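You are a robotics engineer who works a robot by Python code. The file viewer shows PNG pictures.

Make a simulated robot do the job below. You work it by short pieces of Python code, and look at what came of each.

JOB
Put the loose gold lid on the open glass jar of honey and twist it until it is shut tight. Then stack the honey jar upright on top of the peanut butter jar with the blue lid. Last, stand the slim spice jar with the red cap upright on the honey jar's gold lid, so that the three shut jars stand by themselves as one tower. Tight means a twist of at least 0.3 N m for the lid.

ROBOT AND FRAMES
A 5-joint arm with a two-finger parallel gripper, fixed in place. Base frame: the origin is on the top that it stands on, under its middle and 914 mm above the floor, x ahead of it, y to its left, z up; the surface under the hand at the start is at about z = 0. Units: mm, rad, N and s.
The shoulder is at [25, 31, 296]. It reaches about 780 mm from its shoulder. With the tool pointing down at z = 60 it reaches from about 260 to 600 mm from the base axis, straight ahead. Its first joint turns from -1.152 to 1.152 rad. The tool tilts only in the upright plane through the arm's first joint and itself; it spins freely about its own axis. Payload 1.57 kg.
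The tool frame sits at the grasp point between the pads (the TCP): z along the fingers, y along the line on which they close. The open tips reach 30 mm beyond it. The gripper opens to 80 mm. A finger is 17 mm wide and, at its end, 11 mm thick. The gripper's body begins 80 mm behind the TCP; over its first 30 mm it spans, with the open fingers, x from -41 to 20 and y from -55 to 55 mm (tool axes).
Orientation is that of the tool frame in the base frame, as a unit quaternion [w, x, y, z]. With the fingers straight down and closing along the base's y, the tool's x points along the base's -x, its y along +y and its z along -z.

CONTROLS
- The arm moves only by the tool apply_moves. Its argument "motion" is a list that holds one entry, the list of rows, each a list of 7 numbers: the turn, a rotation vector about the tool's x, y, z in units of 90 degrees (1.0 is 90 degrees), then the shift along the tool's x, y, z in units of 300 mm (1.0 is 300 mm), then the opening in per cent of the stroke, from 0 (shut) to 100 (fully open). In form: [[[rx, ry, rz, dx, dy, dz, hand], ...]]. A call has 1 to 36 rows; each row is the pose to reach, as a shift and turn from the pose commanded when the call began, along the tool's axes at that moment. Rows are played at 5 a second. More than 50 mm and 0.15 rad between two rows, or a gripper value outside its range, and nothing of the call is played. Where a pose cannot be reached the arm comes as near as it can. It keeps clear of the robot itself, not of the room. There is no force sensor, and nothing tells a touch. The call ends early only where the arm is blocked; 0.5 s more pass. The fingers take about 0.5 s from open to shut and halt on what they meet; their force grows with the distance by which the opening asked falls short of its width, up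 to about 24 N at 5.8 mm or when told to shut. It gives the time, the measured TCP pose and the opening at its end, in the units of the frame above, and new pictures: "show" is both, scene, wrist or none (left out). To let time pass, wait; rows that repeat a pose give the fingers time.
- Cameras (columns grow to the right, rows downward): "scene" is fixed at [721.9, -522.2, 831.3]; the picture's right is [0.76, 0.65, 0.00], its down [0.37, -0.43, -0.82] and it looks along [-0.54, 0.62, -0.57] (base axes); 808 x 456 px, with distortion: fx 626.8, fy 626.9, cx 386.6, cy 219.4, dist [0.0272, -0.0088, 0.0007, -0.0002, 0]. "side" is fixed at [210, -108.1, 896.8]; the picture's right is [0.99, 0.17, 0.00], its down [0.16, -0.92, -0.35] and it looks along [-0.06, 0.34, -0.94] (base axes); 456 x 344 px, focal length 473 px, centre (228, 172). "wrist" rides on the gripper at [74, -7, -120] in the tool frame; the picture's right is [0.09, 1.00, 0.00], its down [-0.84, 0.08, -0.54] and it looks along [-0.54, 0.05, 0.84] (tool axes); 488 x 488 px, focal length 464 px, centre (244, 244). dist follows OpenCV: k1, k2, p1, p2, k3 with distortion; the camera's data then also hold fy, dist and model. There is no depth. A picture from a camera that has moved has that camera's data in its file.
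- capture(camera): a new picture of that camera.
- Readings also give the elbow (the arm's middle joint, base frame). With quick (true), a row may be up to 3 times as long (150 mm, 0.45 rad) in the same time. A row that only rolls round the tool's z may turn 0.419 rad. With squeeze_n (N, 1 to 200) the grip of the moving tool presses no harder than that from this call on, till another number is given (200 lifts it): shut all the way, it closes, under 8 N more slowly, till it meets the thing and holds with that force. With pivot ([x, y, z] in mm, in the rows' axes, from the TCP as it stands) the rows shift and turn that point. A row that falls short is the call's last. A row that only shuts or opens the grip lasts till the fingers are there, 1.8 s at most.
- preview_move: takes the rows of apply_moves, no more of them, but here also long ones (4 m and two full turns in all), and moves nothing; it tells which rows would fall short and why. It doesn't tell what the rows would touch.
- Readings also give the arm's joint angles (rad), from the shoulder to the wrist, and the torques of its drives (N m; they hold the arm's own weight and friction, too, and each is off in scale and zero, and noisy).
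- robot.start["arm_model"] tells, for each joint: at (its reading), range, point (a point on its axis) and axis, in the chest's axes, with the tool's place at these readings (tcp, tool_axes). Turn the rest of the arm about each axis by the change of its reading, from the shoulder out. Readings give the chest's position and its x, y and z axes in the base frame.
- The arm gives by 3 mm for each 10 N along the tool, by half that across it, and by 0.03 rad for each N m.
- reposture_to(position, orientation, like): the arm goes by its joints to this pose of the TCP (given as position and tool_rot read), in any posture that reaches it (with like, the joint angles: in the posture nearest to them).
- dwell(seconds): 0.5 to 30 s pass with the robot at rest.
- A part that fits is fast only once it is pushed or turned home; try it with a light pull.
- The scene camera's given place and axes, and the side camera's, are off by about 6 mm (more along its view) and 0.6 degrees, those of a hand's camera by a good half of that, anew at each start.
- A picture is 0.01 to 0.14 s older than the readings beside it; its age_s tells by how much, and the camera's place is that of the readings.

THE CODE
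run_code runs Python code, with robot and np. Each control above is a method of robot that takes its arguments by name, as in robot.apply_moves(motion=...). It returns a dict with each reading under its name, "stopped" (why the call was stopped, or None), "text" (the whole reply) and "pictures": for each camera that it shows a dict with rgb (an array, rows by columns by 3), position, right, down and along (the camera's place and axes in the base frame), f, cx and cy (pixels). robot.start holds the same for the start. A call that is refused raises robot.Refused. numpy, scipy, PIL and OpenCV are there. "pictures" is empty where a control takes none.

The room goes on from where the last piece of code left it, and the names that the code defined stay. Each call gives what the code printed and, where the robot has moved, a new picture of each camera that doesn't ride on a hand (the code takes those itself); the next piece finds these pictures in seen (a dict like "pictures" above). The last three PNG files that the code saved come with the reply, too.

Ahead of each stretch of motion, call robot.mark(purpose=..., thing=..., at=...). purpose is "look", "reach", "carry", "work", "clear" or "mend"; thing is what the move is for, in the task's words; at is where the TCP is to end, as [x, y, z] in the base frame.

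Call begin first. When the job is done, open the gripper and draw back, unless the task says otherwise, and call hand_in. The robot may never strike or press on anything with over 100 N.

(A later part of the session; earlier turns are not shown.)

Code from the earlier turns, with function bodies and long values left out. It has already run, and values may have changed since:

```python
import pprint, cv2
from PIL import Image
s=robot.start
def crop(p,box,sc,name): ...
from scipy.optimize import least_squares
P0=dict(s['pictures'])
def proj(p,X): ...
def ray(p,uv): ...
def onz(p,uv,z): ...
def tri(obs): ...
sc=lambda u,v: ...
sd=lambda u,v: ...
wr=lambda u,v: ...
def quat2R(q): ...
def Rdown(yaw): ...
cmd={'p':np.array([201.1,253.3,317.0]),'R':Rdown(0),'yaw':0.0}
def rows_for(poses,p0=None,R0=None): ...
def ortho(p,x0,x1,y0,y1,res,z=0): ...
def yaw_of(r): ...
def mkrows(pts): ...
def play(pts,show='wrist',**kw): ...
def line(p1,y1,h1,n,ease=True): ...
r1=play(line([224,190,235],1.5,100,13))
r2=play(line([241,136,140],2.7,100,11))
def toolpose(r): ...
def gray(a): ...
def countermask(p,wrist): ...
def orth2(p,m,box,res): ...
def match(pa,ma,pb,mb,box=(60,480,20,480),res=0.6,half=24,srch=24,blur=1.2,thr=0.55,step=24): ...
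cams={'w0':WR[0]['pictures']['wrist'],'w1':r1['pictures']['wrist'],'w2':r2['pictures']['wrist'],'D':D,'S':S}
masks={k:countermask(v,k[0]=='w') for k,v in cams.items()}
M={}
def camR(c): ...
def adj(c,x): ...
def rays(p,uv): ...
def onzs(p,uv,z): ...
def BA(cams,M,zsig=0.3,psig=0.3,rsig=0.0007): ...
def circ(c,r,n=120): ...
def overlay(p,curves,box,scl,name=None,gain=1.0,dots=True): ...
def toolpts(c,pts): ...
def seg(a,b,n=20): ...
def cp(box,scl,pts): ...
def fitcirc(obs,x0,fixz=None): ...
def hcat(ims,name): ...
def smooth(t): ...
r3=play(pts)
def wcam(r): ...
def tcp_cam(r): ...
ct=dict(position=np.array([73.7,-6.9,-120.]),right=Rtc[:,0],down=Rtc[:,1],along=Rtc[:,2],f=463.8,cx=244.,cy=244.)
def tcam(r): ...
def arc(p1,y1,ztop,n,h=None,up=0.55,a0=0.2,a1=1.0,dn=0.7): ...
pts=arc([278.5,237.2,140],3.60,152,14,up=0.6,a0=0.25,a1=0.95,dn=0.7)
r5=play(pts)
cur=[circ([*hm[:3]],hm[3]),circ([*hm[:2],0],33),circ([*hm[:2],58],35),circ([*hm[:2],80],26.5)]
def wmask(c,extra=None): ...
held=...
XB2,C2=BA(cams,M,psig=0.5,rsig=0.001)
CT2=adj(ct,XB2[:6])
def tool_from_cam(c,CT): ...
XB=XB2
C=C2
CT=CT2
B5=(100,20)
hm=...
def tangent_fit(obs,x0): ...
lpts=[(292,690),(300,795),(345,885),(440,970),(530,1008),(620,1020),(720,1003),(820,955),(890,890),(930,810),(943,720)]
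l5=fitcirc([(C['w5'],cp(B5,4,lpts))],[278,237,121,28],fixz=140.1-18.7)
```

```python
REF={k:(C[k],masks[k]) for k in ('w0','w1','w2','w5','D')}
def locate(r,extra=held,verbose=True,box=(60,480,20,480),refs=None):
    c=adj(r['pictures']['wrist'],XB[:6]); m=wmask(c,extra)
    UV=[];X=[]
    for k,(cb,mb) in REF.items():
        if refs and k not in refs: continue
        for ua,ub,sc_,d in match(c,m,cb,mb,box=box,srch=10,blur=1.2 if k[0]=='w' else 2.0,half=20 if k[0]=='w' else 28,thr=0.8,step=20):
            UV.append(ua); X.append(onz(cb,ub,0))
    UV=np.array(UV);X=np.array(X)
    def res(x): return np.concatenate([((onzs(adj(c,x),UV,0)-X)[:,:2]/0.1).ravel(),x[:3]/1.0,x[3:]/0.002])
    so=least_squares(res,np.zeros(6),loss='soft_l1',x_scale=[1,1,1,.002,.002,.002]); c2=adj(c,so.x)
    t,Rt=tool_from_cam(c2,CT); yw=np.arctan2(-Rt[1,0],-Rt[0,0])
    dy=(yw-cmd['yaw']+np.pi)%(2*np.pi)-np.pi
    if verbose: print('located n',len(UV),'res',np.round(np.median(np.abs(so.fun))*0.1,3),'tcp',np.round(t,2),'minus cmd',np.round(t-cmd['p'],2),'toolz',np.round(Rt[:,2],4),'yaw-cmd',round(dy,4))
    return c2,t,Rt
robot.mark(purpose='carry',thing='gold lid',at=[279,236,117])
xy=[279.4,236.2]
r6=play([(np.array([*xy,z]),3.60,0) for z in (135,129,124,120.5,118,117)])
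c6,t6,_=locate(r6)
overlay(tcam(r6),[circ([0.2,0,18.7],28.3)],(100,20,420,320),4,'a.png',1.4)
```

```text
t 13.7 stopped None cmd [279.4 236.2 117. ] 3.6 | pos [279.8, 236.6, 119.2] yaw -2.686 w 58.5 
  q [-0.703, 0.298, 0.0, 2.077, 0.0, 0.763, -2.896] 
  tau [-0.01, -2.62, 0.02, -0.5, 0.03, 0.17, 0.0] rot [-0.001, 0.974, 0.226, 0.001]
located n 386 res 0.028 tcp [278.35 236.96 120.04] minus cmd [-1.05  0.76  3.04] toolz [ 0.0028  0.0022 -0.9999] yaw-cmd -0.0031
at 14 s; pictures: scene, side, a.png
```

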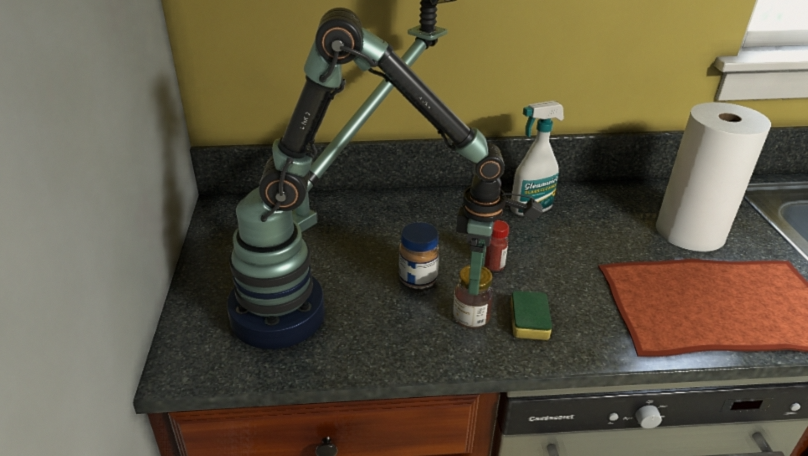

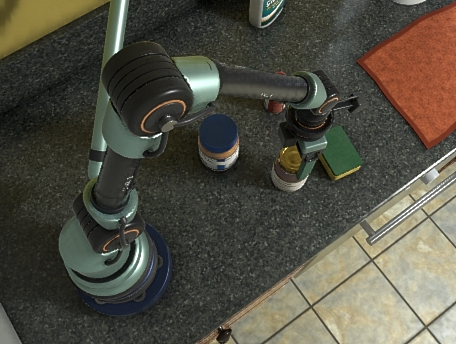

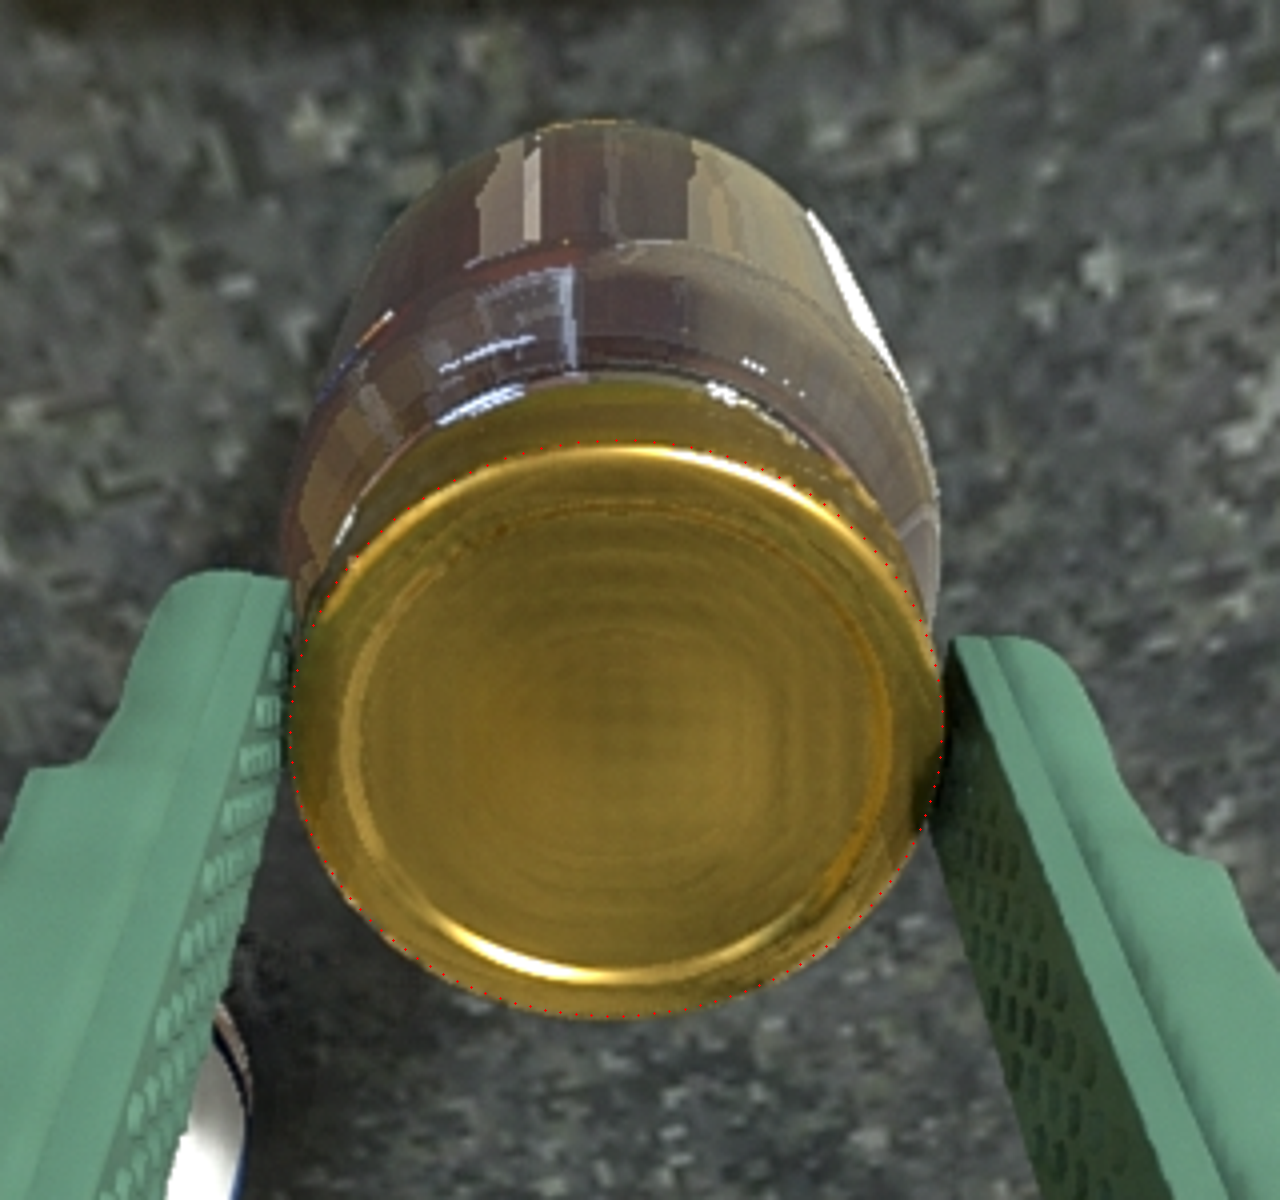

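```python
def fixed(k,pic): return adj(pic,XB[6:12] if k=='D' else XB[12:18])
JAR=np.array([278.6,236.9])
def unwrap(c,cen,r=34.8,z0=6,z1=56,a0=-135,a1=15,dz=0.5,da=0.5):
    A,Z=np.meshgrid(np.radians(np.arange(a0,a1,da)),np.arange(z1,z0,-dz))
    uv=proj(c,np.stack([cen[0]+r*np.cos(A.ravel()),cen[1]+r*np.sin(A.ravel()),Z.ravel()],1)).reshape(A.shape+(2,)).astype(np.float32)-0.5
    return cv2.remap(c['rgb'],uv[...,0],uv[...,1],cv2.INTER_CUBIC)
UW=[unwrap(fixed('S',P0['scene']),JAR)]
def jarturn(name='b.png'):
    pic=robot.capture(camera='scene')['pictures']['scene']
    u=unwrap(fixed('S',pic),JAR); UW.append(u)
    g0=gray(UW[0]); g=gray(u); cc=cv2.matchTemplate(g,g0[20:85,120:235],cv2.TM_CCOEFF_NORMED); k=np.unravel_index(cc.argmax(),cc.shape)
    print('jar turn (deg, ccw +)',(k[1]-120)*0.5,'dz',(k[0]-20)*0.5,'score',round(float(cc.max()),2))
    im=np.vstack([UW[0]]+UW[1:][-3:]); Image.fromarray(im).resize((im.shape[1]*2,im.shape[0]*2),Image.BICUBIC).save(name)
robot.mark(purpose='work',thing='gold lid',at=[279,236,115])
pts=line([*xy,115.3],3.60-2.6,0,19,ease=False)
r7=play(pts)
c7,t7,_=locate(r7); jarturn()
overlay(tcam(r7),[circ([0.2,0,18.7],28.3)],(100,20,420,320),3,'a.png',1.4)
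```

```text
t 18.0 stopped None cmd [279.4 236.2 115.3] 1.0 | pos [279.1, 236.9, 117.5] yaw 1.006 w 58.5 
  q [-0.703, 0.305, 0.0, 2.072, 0.0, 0.766, -0.302] 
  tau [1.7, -3.92, 0.05, -1.66, 0.04, -0.16, 0.07] rot [0.0, -0.482, 0.876, -0.001]
located n 211 res 0.039 tcp [278.94 237.62 118.38] minus cmd [-0.46  1.42  3.08] toolz [-0.0006 -0.0002 -1.    ] yaw-cmd 0.0036
jar turn (deg, ccw +) -2.5 dz 0.0 score 0.98
at 18 s; pictures: scene, side, b.png, a.png
```

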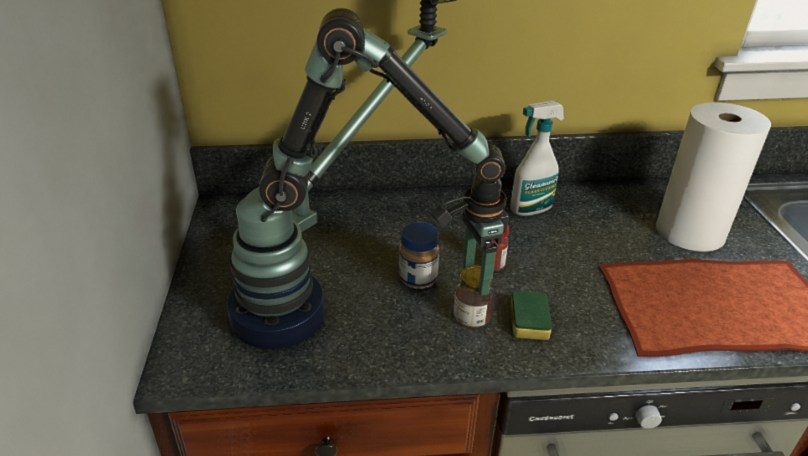

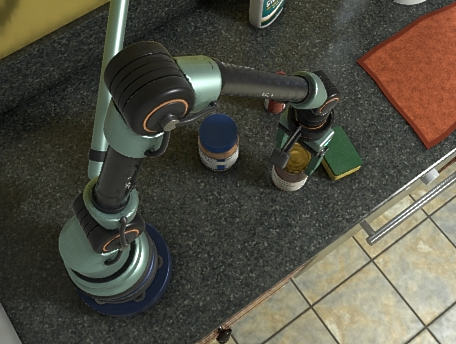

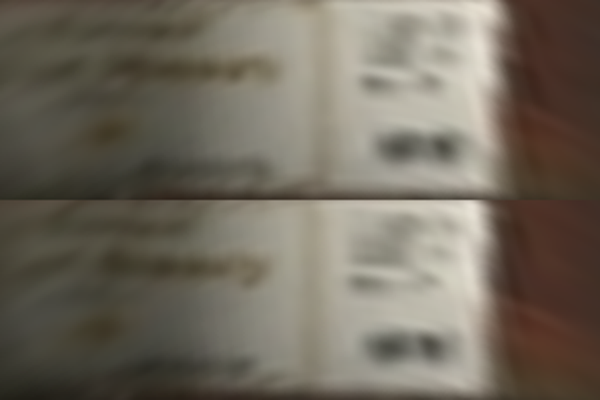

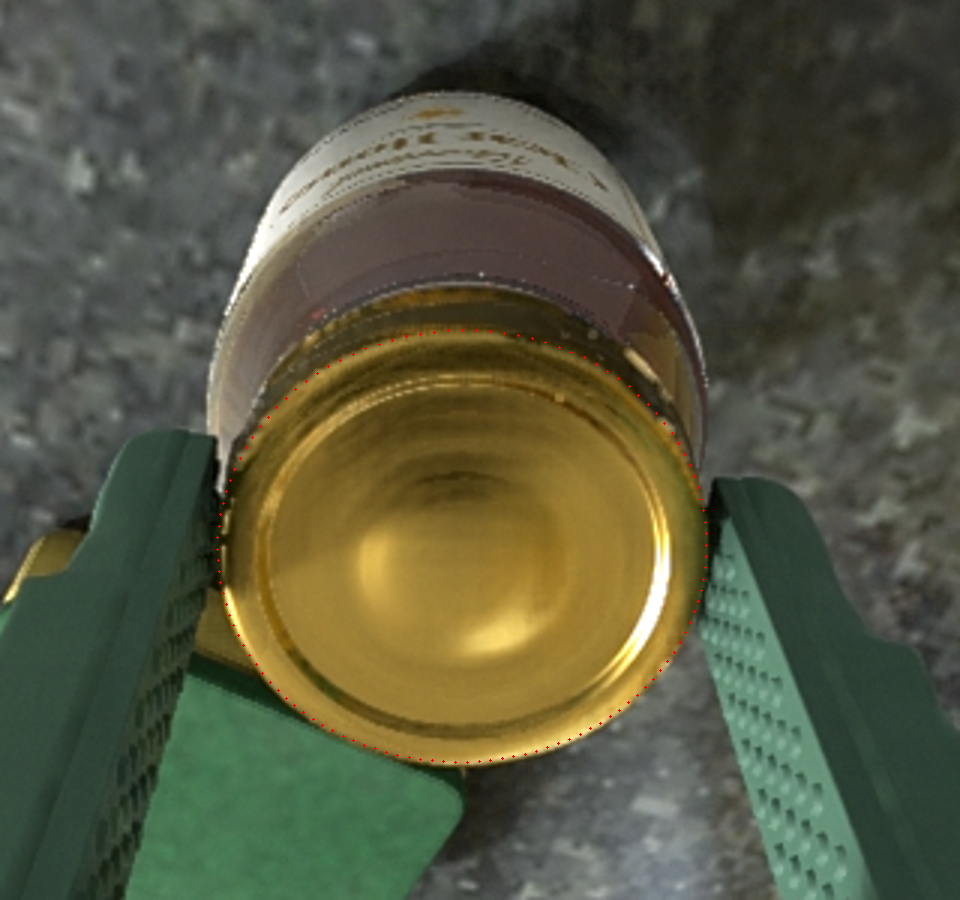

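```python
xy=[279.6,236.8]
pts=line([*xy,110.9],3.60-4.5,0,14,ease=False)
r8=play(pts)
c8,t8,_=locate(r8); jarturn()
overlay(tcam(r8),[circ([0.2,0,18.7],28.3)],(100,20,420,320),3,'a.png',1.4)
```

```text
t 21.2 stopped None cmd [279.6 236.8 110.9] -0.9 | pos [280.4, 238.0, 116.2] yaw -0.887 w 58.5 
  q [-0.705, 0.309, 0.0, 2.072, 0.0, 0.756, 1.592] 
  tau [0.31, 0.06, 0.0, 0.22, 0.03, -0.15, 0.19] rot [0.001, 0.429, 0.903, 0.002]
located n 74 res 0.03 tcp [279.55 237.77 117.31] minus cmd [-0.05  0.97  6.41] toolz [ 0.0054  0.0031 -1.    ] yaw-cmd 0.0136
jar turn (deg, ccw +) -6.0 dz 0.5 score 0.92
at 21 s; pictures: scene, side, b.png, a.png
```

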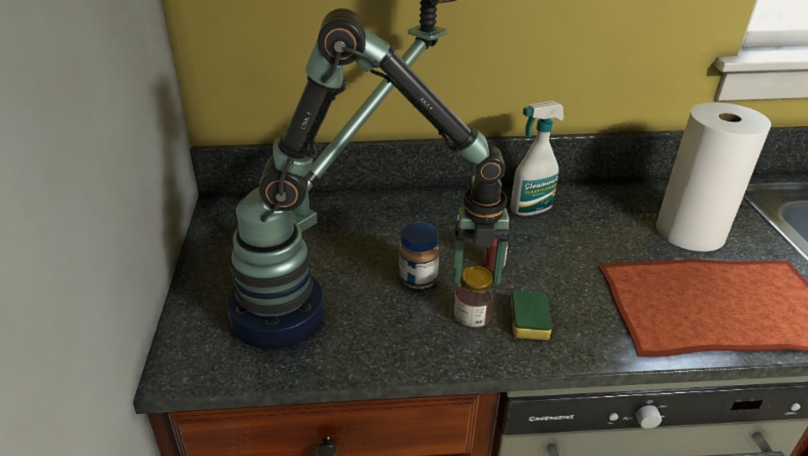

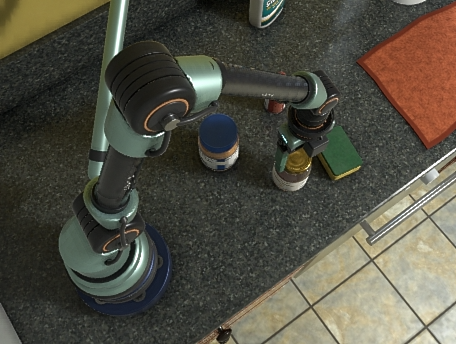

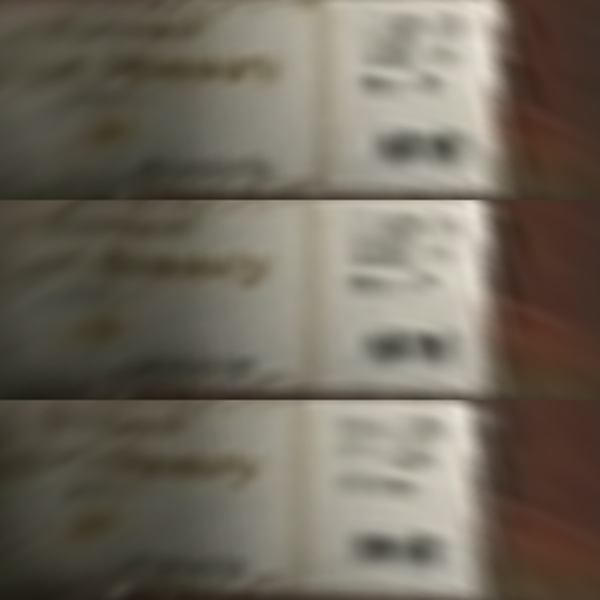

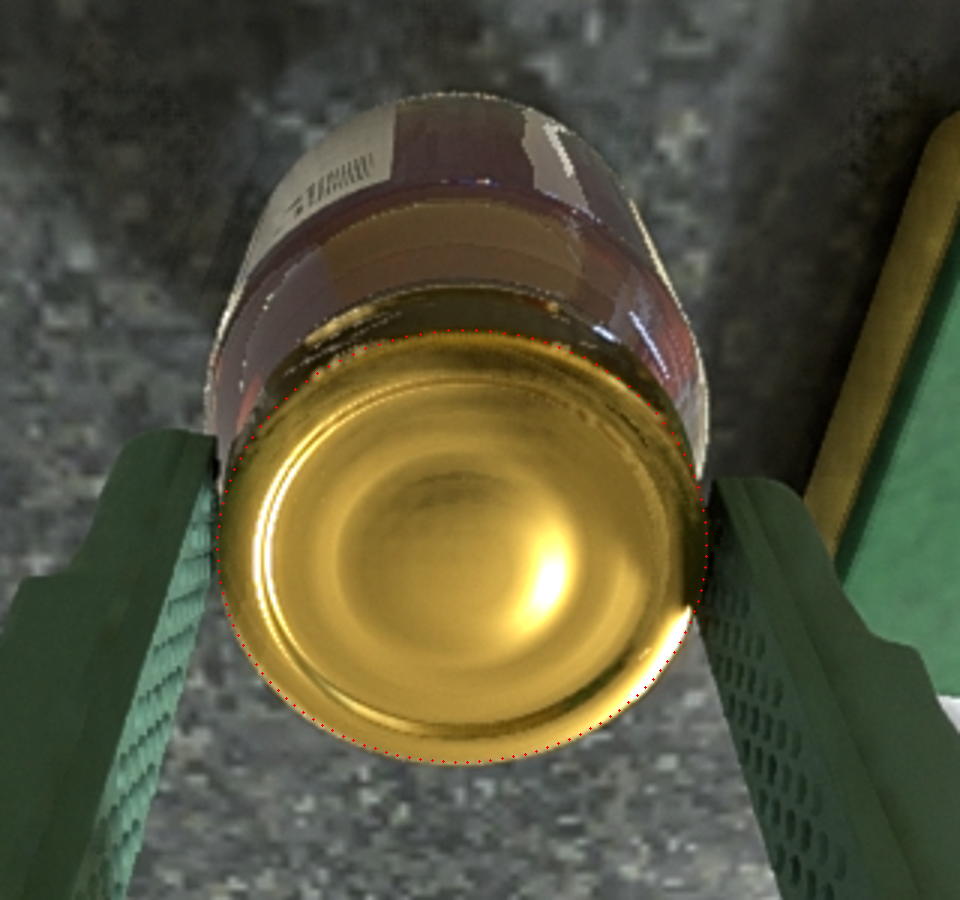

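```python
xy=[279.9,236.9]
y=cmd['yaw']
pts=[(np.array([*xy,z]),y-d,0) for z,d in [(109.3,0.04),(108.0,0.12),(107.6,0.24),(107.5,0.36),(107.5,0.45)]]
r9=play(pts)
c9,t9,_=locate(r9); jarturn()
overlay(tcam(r9),[circ([0.2,0,18.7],28.3)],(100,20,420,320),3,'a.png',1.4)
```

```text
t 22.5 stopped None cmd [279.9 236.9 107.5] -1.35 | pos [281.0, 239.8, 113.8] yaw -1.34 w 58.6 
  q [-0.703, 0.316, 0.0, 2.075, 0.0, 0.74, 2.047] 
  tau [0.21, 0.37, -0.14, 0.71, 0.05, 0.31, 0.18] rot [0.001, 0.621, 0.784, 0.006]
located n 89 res 0.029 tcp [280.16 238.29 114.3 ] minus cmd [0.26 1.39 6.8 ] toolz [ 0.0086  0.0052 -0.9999] yaw-cmd 0.0084
jar turn (deg, ccw +) -26.5 dz -0.5 score 0.83
at 22 s; pictures: scene, side, b.png, a.png
```

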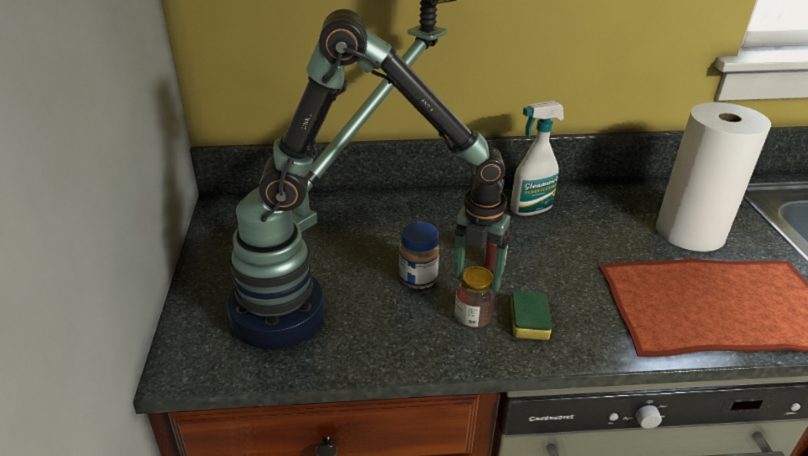

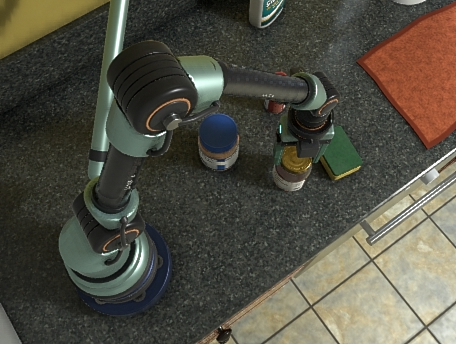

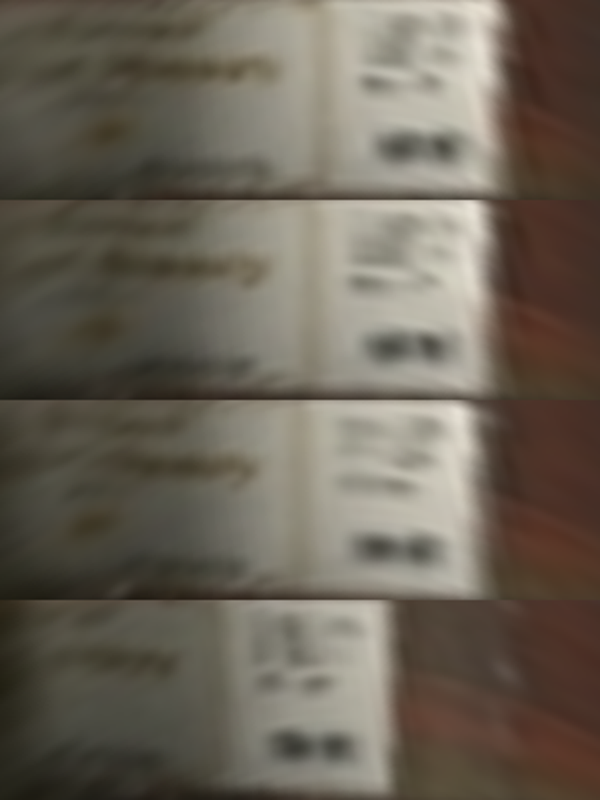

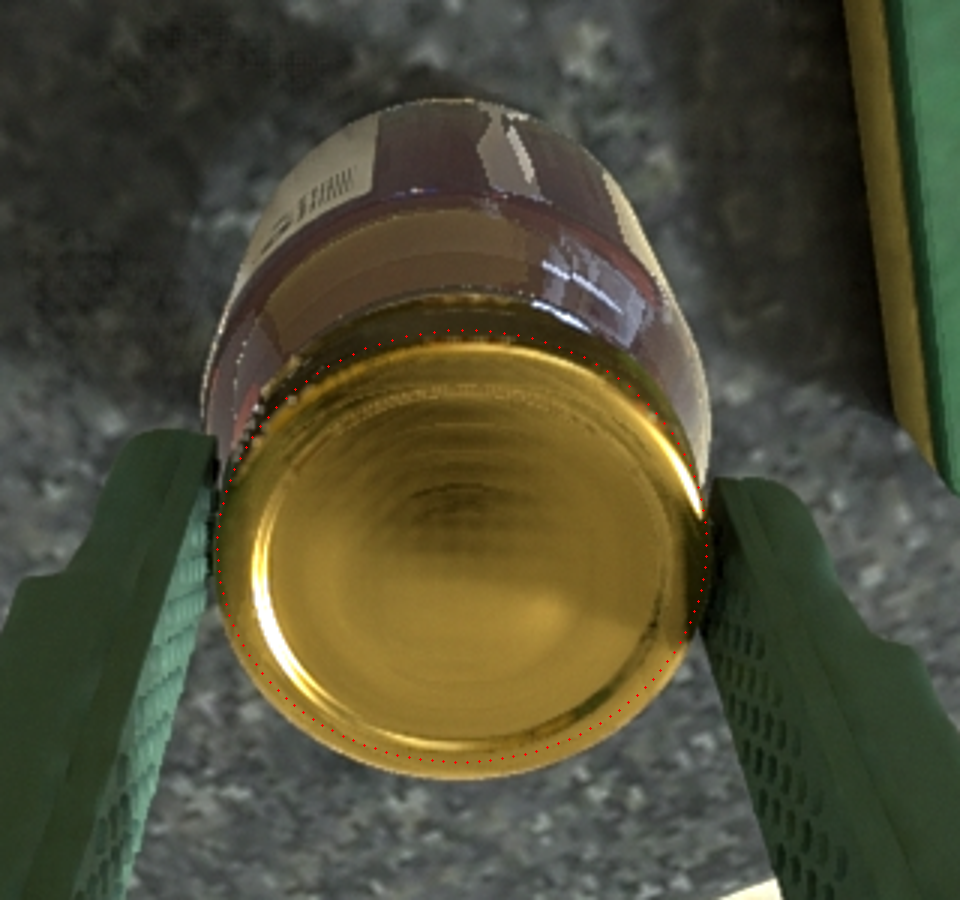

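```python
Sx=fixed('S',P0['scene']); Dx=fixed('D',P0['side'])
print('collar',tri([(Sx,np.array([313,176.])),(Dx,np.array([99,155.5]))]))
n1=np.cross(ray(Sx,[313,176]),ray(Sx,[422,43])); n2=np.cross(ray(Dx,[99,155.5]),ray(Dx,[119.5,1]))
dv=np.cross(n1,n2); dv/=np.linalg.norm(dv); dv*=np.sign(dv[2]); col=tri([(Sx,np.array([313,176.])),(Dx,np.array([99,155.5]))])[0]
for L in (0,100,200,300,400,450): print(np.round(col+dv*L),np.round(proj(Sx,col+dv*L)))
l9=fitcirc([(c9,cp((100,20),3,[(216,570),(235,655),(290,722),(370,767),(460,781),(560,762),(640,712),(690,642),(709,560)]))],[280,238,98.5,28.3],fixz=98.3)
crop(r9['pictures']['wrist'],(150,90,360,300),5,'a.png')
crop(seen['scene'],(440,235,520,335),10,'b.png')
```

```text
collar (array([-23.9449, 131.3818, 234.9619]), [array([-1.5,  0.2]), array([ 1.4, -1.1])])
[-24. 131. 235.] [[312. 176.]]
[-22. 219. 284.] [[345. 136.]]
[-20. 306. 332.] [[376.  97.]]
[-19. 393. 381.] [[407.  60.]]
[-17. 481. 430.] [[436.  24.]]
[-16. 524. 454.] [[450.   7.]]
[280.53 237.63  98.5   28.23] rms 0.06
at 22 s; pictures: a.png, b.png
```

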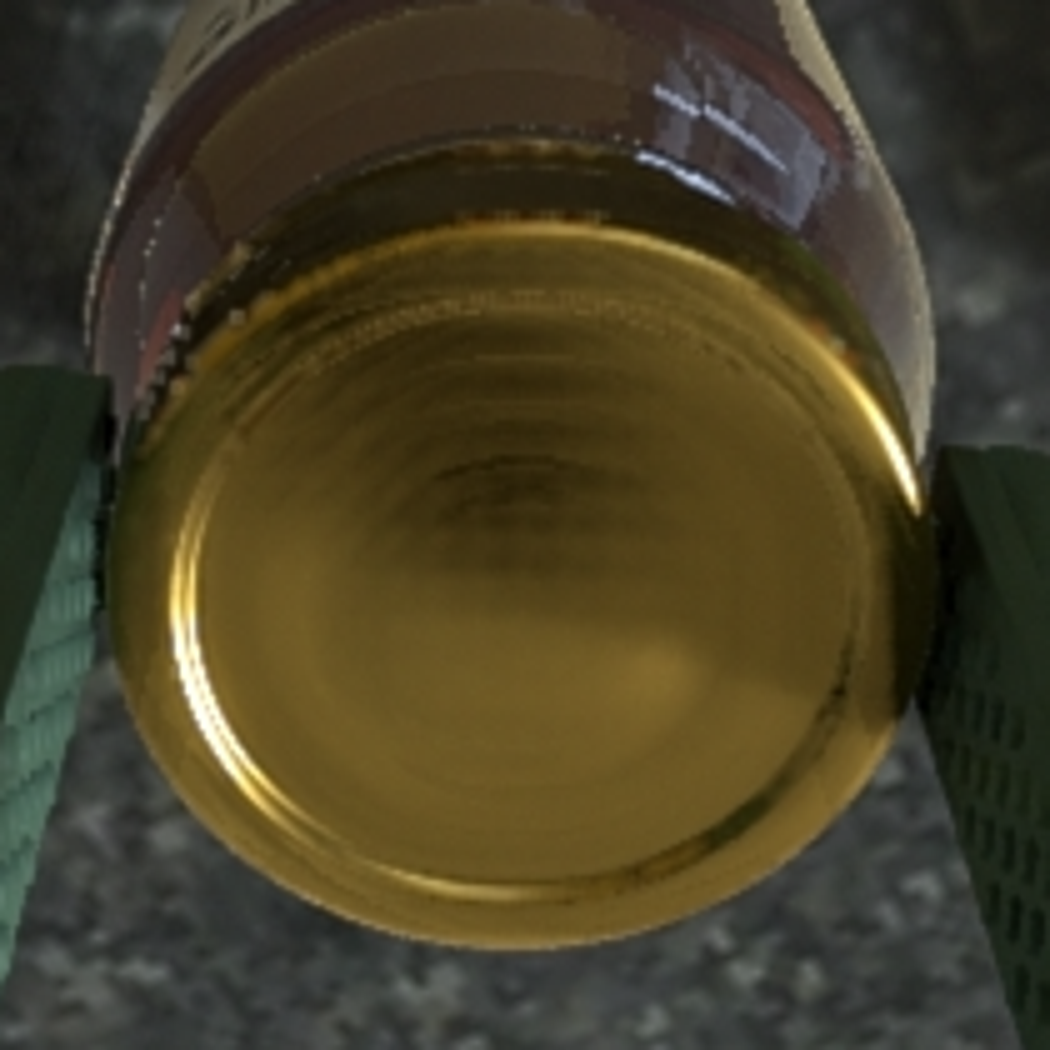

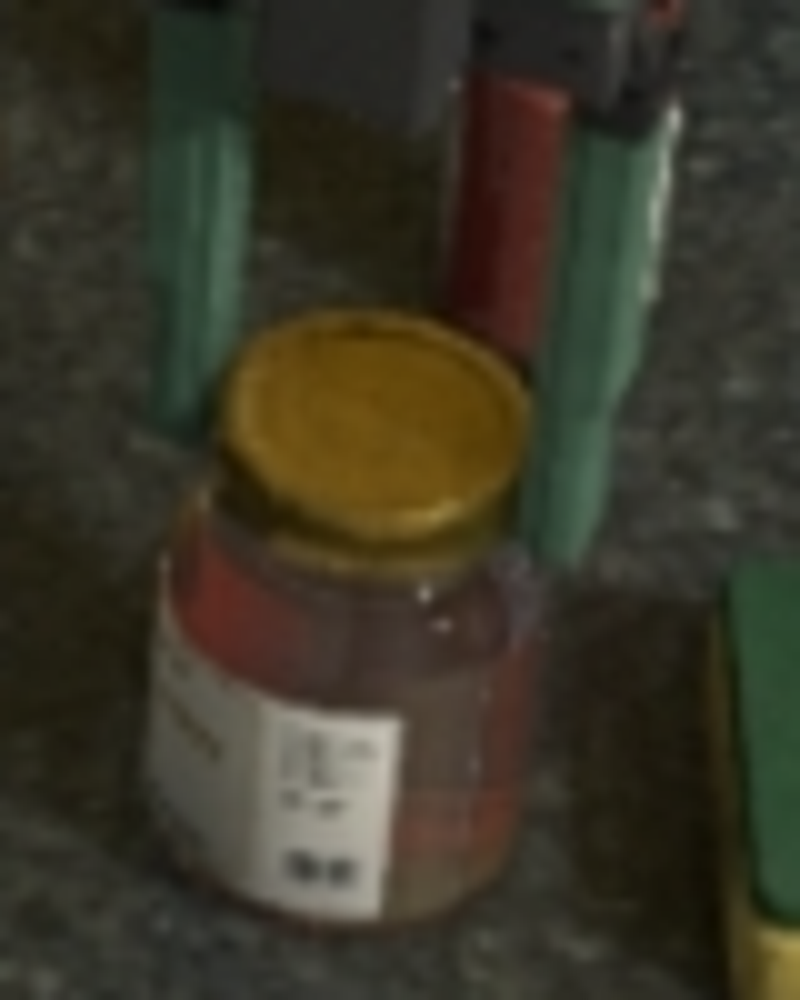

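```python
xy=[281.0,236.8]; y=cmd['yaw']
robot.mark(purpose='work',thing='gold lid',at=[280,238,132])
pts=[(np.array([280.2,236.9,111.5]),y+0.003,0),(np.array([280.8,237.2,114.3]),y+0.008,0),(np.array([280.8,237.2,114.3]),y+0.008,86)]
for z,d,h in [(120,0.08,86),(128,0.21,86),(135,0.35,86),(138,0.49,86),(138,0.63,78),(138,0.77,64),(137,0.91,50),(136,1.05,50),(135,1.18,50),(134,1.29,50),(133,1.35,50)]:
    pts.append((np.array([*xy,z]),y+d,h))
r10=play(pts)
c10,t10,_=locate(r10); jarturn()
overlay(c10,[circ([280.5,237.6,98.5],28.3)],(100,20,420,320),4,'a.png',1.4)
```

```text
t 25.8 stopped None cmd [281.  236.8 133. ] 0.0 | pos [280.7, 238.2, 132.9] yaw -0.002 w 39.6 
  q [-0.702, 0.269, 0.0, 2.059, 0.0, 0.81, 0.703] 
  tau [-0.49, -6.11, 0.03, -1.85, 0.04, -0.01, -0.01] rot [0.0, 0.001, 1.0, 0.001]
located n 103 res 0.026 tcp [280.69 237.93 133.16] minus cmd [-0.31  1.13  0.16] toolz [ 0.0038  0.0013 -0.9999] yaw-cmd -0.0022
jar turn (deg, ccw +) -30.0 dz 0.5 score 0.83
at 26 s; pictures: scene, side, b.png, a.png
```

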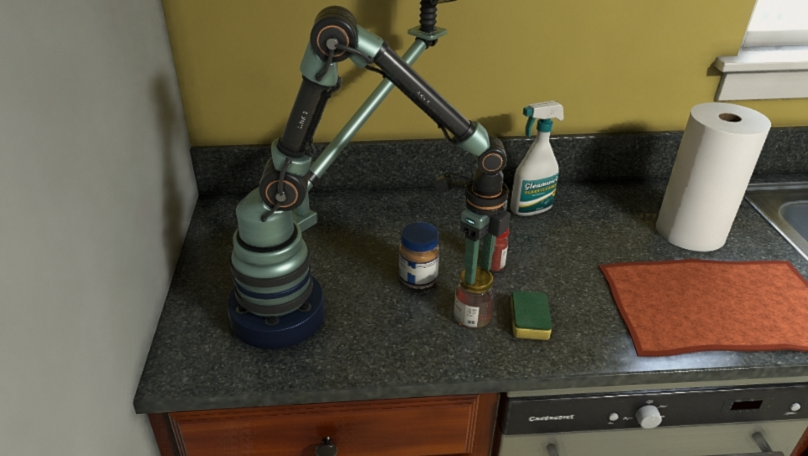

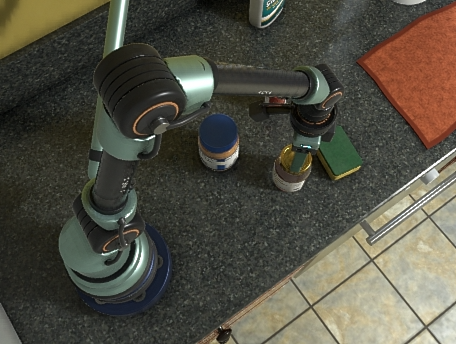

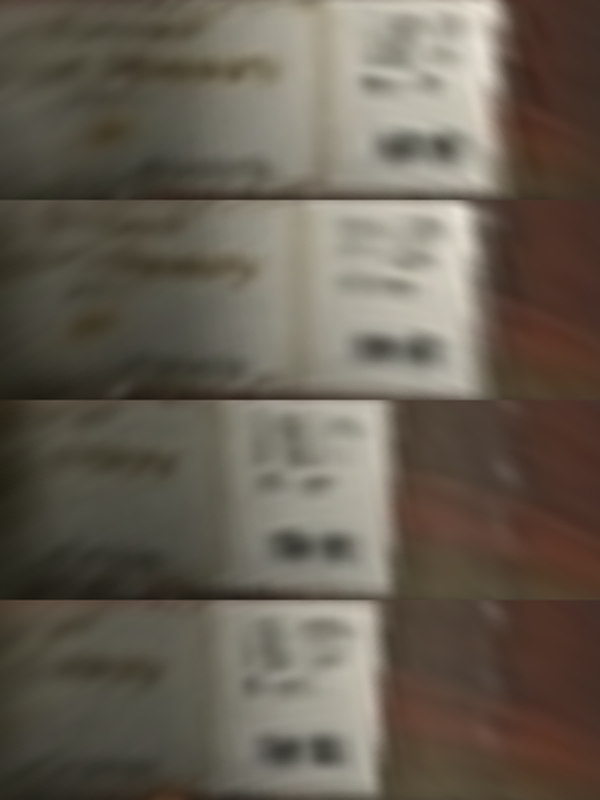

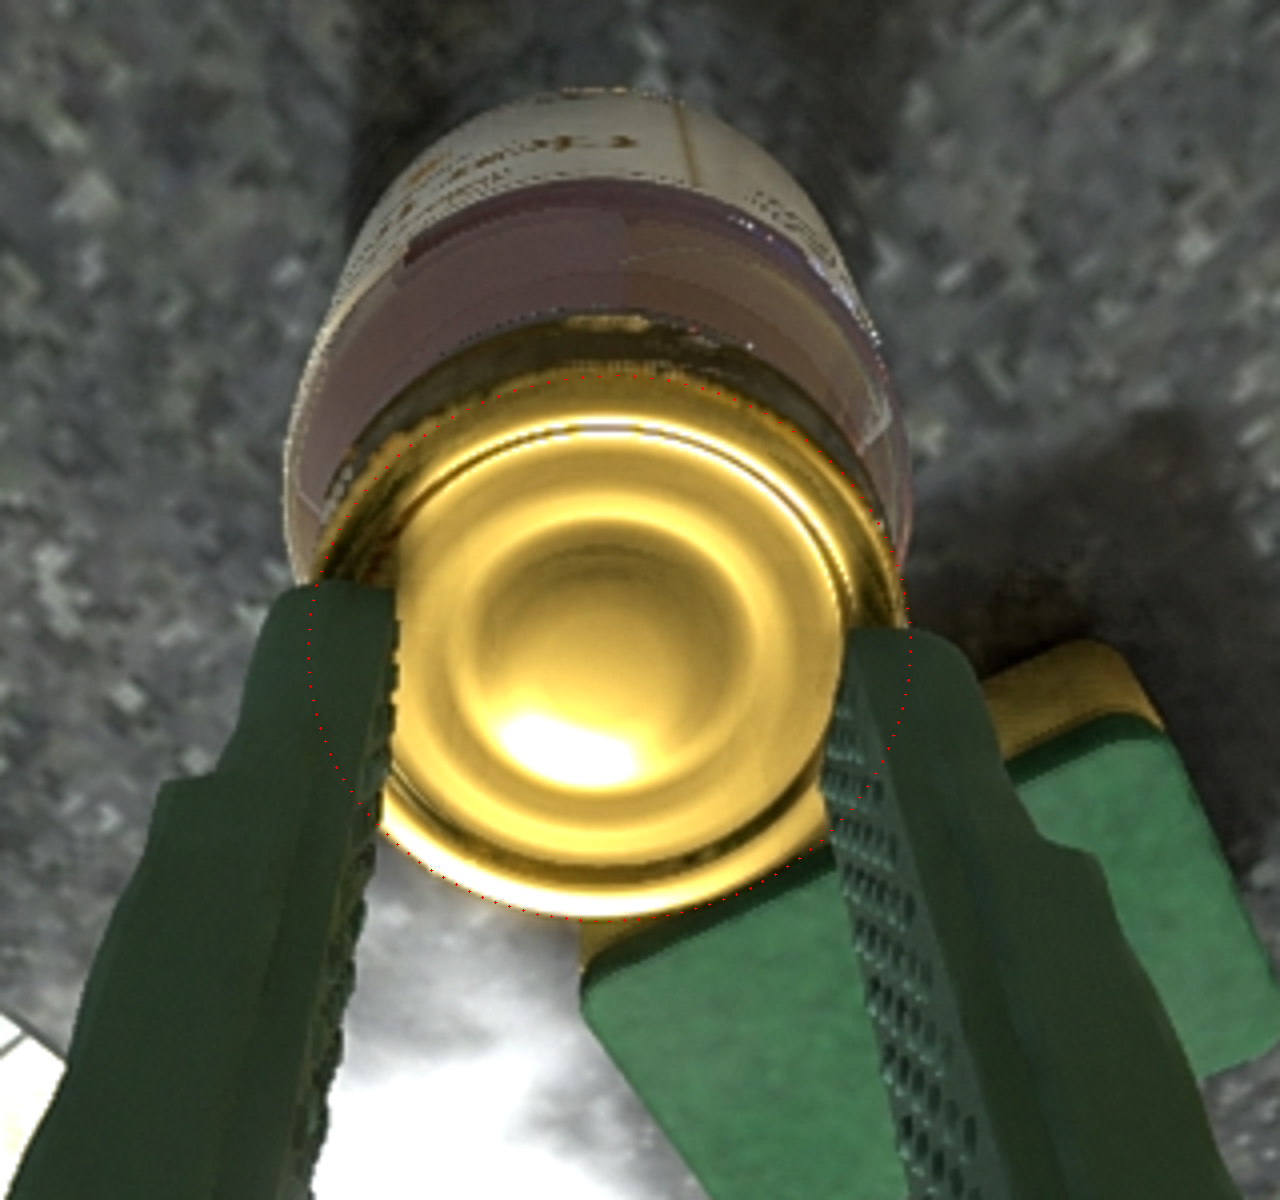

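```python
robot.mark(purpose='work',thing='gold lid',at=[280,237,129])
pts=[]
for z in (130.5,128.5,125,121,117.5,114.5,113):
    f=np.clip((129.5-z)/16.5,0,1); pts.append((np.array([280.3-1.0*f,236.3-0.8*f,z]),0.0,50))
r11=play(pts)
c11,t11,_=locate(r11)
overlay(c11,[circ([280.0,237.4,98.5],28.3)],(100,20,420,320),3,'a.png',1.4)
```

```text
t 27.6 stopped stopped in row 7: the arm was blocked; the commanded pose is now the measured one cmd [279.3 235.5 113. ] 0.0 | pos [281.0, 236.5, 130.5] yaw -0.004 w 39.6 
  q [-0.7, 0.274, 0.0, 2.065, 0.0, 0.803, 0.703] 
  tau [0.01, -5.39, -0.08, -1.16, 0.02, -0.1, 0.02] rot [0.0, 0.002, 1.0, 0.0]
located n 96 res 0.03 tcp [280.29 236.5  130.36] minus cmd [ 0.99  1.   17.36] toolz [ 0.0015  0.     -0.9999] yaw-cmd -0.0041
at 28 s; pictures: scene, side, a.png
```

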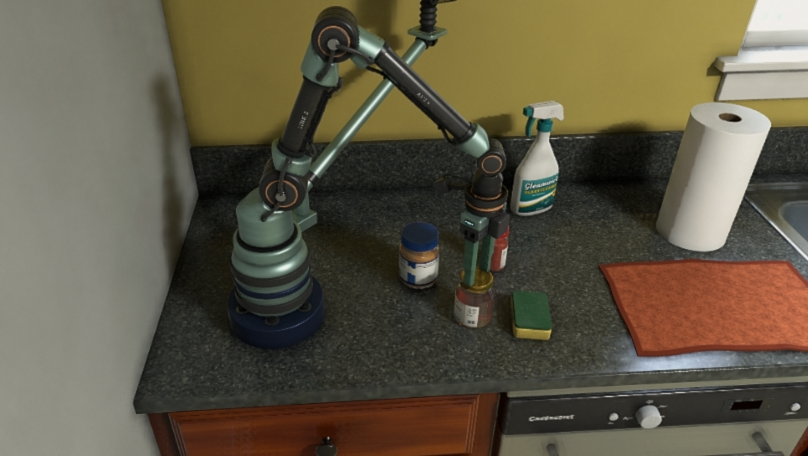

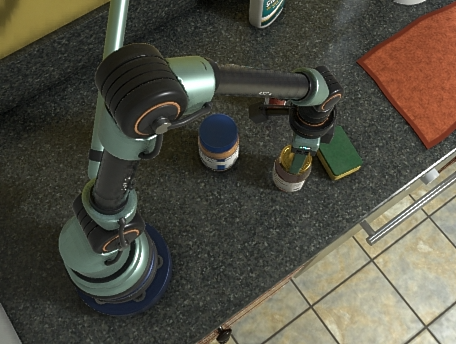

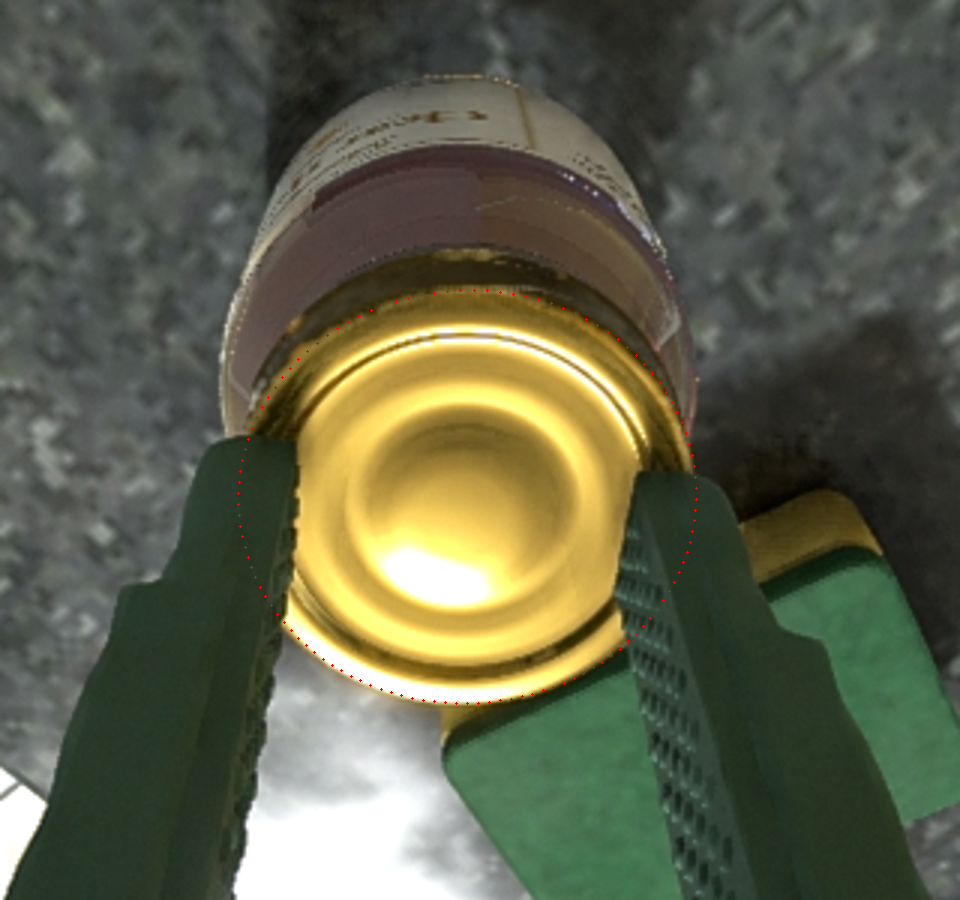

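```python
cmd['p']=np.array([280.3,236.5,130.4]); cmd['yaw']=-0.004
JAR=np.array([280.0,237.3]); 
robot.mark(purpose='work',thing='gold lid',at=[280,237,130])
pts=[]
for z,d in [(127,0),(123.5,0),(120.5,0.0),(118.8,0.02),(118.2,0.08),(118.2,0.16),(118.2,0.24),(118.2,0.32),(118.2,0.38)]:
    f=np.clip((130.4-z)/12.2,0,1); pts.append((np.array([280.3-0.7*f,236.5+0.3*f,z]),-0.004-d,50))
r12=play(pts)
print(r12['text'])
c12,t12,_=locate(r12); jarturn()
overlay(c12,[circ([280.0,237.4,98.5],28.3)],(100,20,420,320),3,'a.png',1.4)
```

```text
t 29.6 stopped None cmd [279.6 236.8 118.2] -0.384 | pos [282.5, 238.4, 129.7] yaw -0.368 w 39.6 
  q [-0.702, 0.284, 0.0, 2.053, 0.0, 0.803, 1.07] 
  tau [-0.27, 7.03, -0.05, 2.89, 0.01, -0.4, 0.28] rot [0.001, 0.183, 0.983, 0.0]
time: 29.6
position: [282.5, 238.4, 129.7]
tool_rot: [0.001, 0.183, 0.983, 0.0]
gripper_width: 39.6
joint angles: [-0.702, 0.284, 0.0, 2.053, 0.0, 0.803, 1.07]
joint torques: [-0.27, 7.03, -0.05, 2.89, 0.01, -0.4, 0.28]
elbow: [103.0, 83.5, 535.2]
joints allow a turn about the tool's z of: [1.92, -4.014]
chest position: [-0.5, 0.2, 296.3]
chest axes: [[1.0, 0.0, 0.0002], [0.0, 1.0, 0.0002], [-0.0002, -0.0002, 1.0]]
located n 62 res 0.038 tcp [282.4  238.92 130.03] minus cmd [ 2.8   2.12 11.83] toolz [ 0.0027  0.001  -0.9999] yaw-cmd 0.0155
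jar turn (deg, ccw +) -42.5 dz -1.5 score 0.75
at 30 s; pictures: scene, side, b.png, a.png
```

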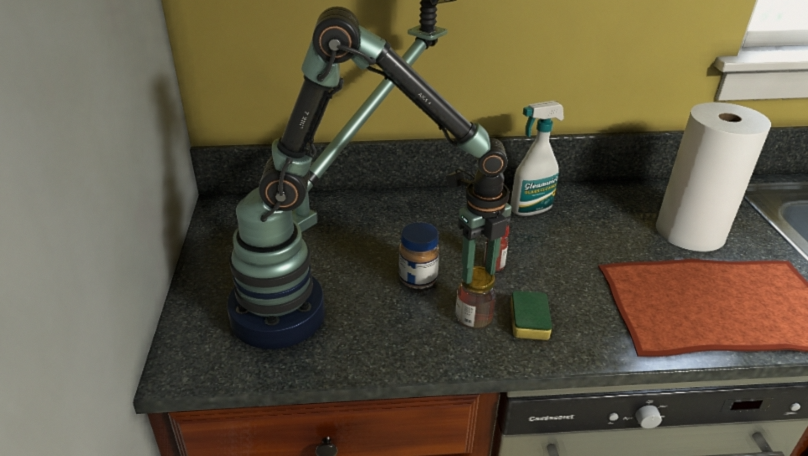

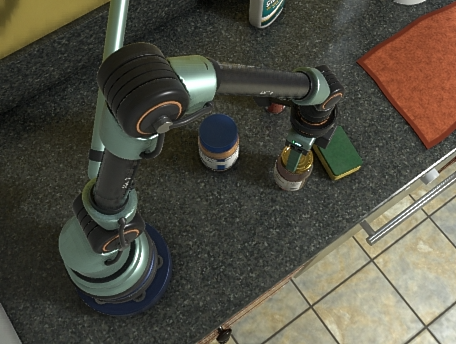

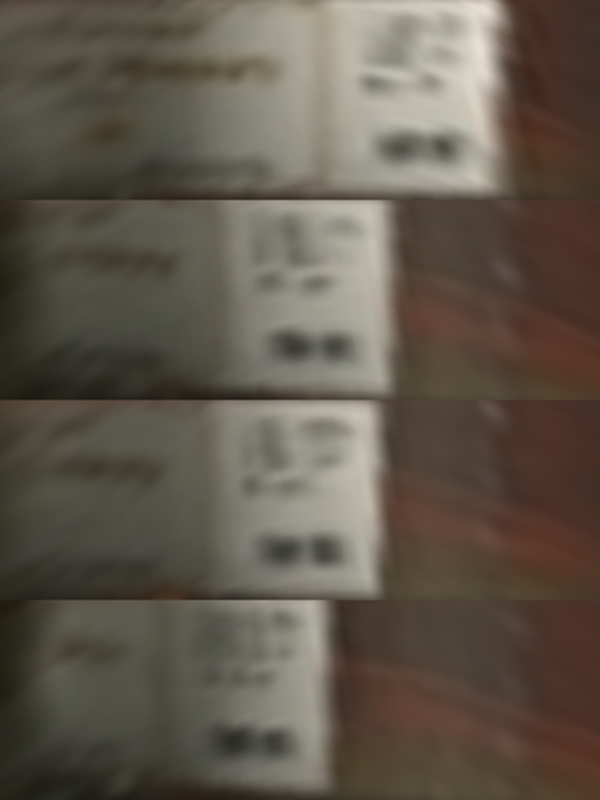

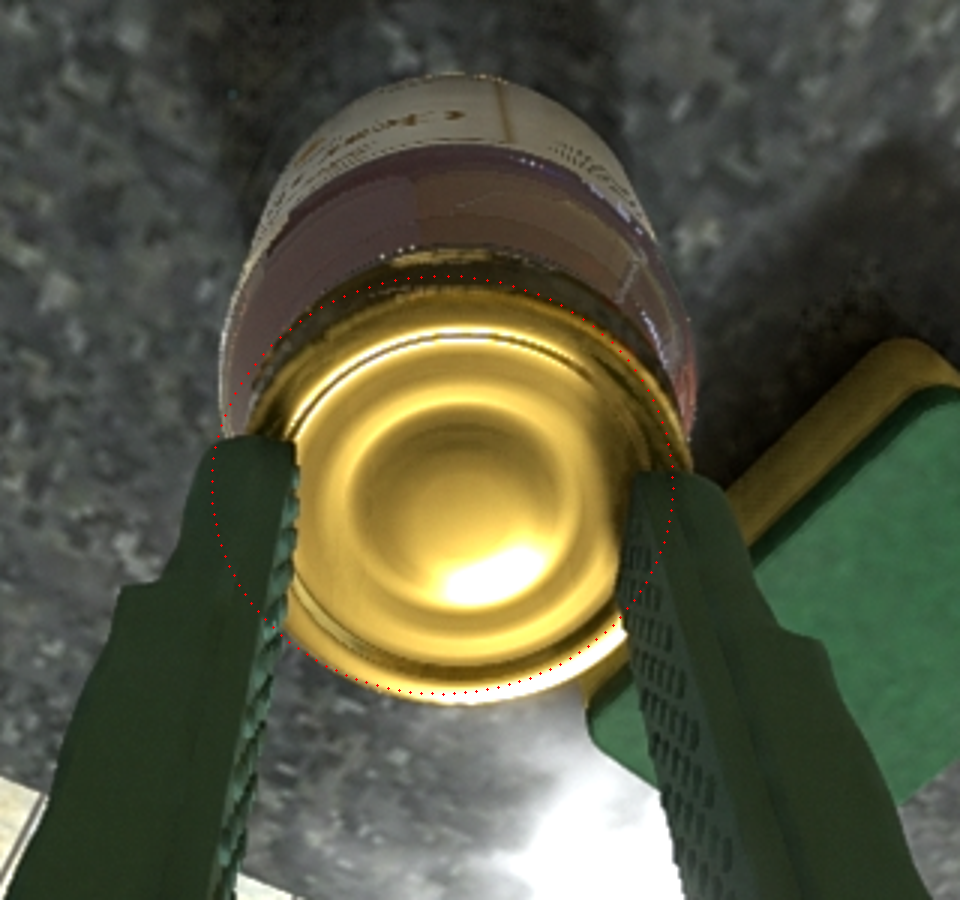

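```python
p0=cmd['p'].copy(); y=cmd['yaw']; pts=[]
for i,z in enumerate((117.4,116.5,115.6,114.7,113.8,113.1,112.6,112.6)):
    d=p0[2]-z; pts.append((np.array([p0[0]-0.22*d,p0[1]-0.17*d,z]),y-0.08*(i+1),50))
r13=play(pts)
print(r13['text'])
JAR=np.array([282.2,238.9])
c13,t13,_=locate(r13); jarturn()
overlay(c13,[circ([282.2,238.9,98.5],28.3)],(100,20,420,320),3,'a.png',1.4)
```

```text
t 30.7 stopped stopped in row 4: the arm was blocked; the commanded pose is now the measured one cmd [278.4 235.8 112.6] -1.024 | pos [282.1, 239.1, 128.9] yaw -0.563 w 39.7 
  q [-0.7, 0.281, 0.0, 2.054, 0.0, 0.801, 1.264] 
  tau [-0.07, -5.21, -0.13, -1.01, 0.05, -0.04, 0.07] rot [0.001, 0.278, 0.961, 0.001]
time: 30.7
position: [282.1, 239.1, 128.9]
tool_rot: [0.001, 0.278, 0.961, 0.001]
gripper_width: 39.7
joint angles: [-0.7, 0.281, 0.0, 2.054, 0.0, 0.801, 1.264]
joint torques: [-0.07, -5.21, -0.13, -1.01, 0.05, -0.04, 0.07]
elbow: [103.0, 83.5, 535.2]
joints allow a turn about the tool's z of: [1.745, -4.189]
chest position: [-0.5, 0.2, 296.3]
chest axes: [[1.0, 0.0, 0.0], [0.0, 1.0, 0.0], [0.0, 0.0, 1.0]]
stopped in row 4: the arm was blocked; the commanded pose is now the measured one
located n 57 res 0.035 tcp [282.67 237.86 130.39] minus cmd [ 4.3   2.01 17.79] toolz [ 0.0049  0.0036 -1.    ] yaw-cmd 0.4595
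jar turn (deg, ccw +) -59.5 dz 1.0 score 0.76
at 31 s; pictures: scene, side, b.png, a.png
```

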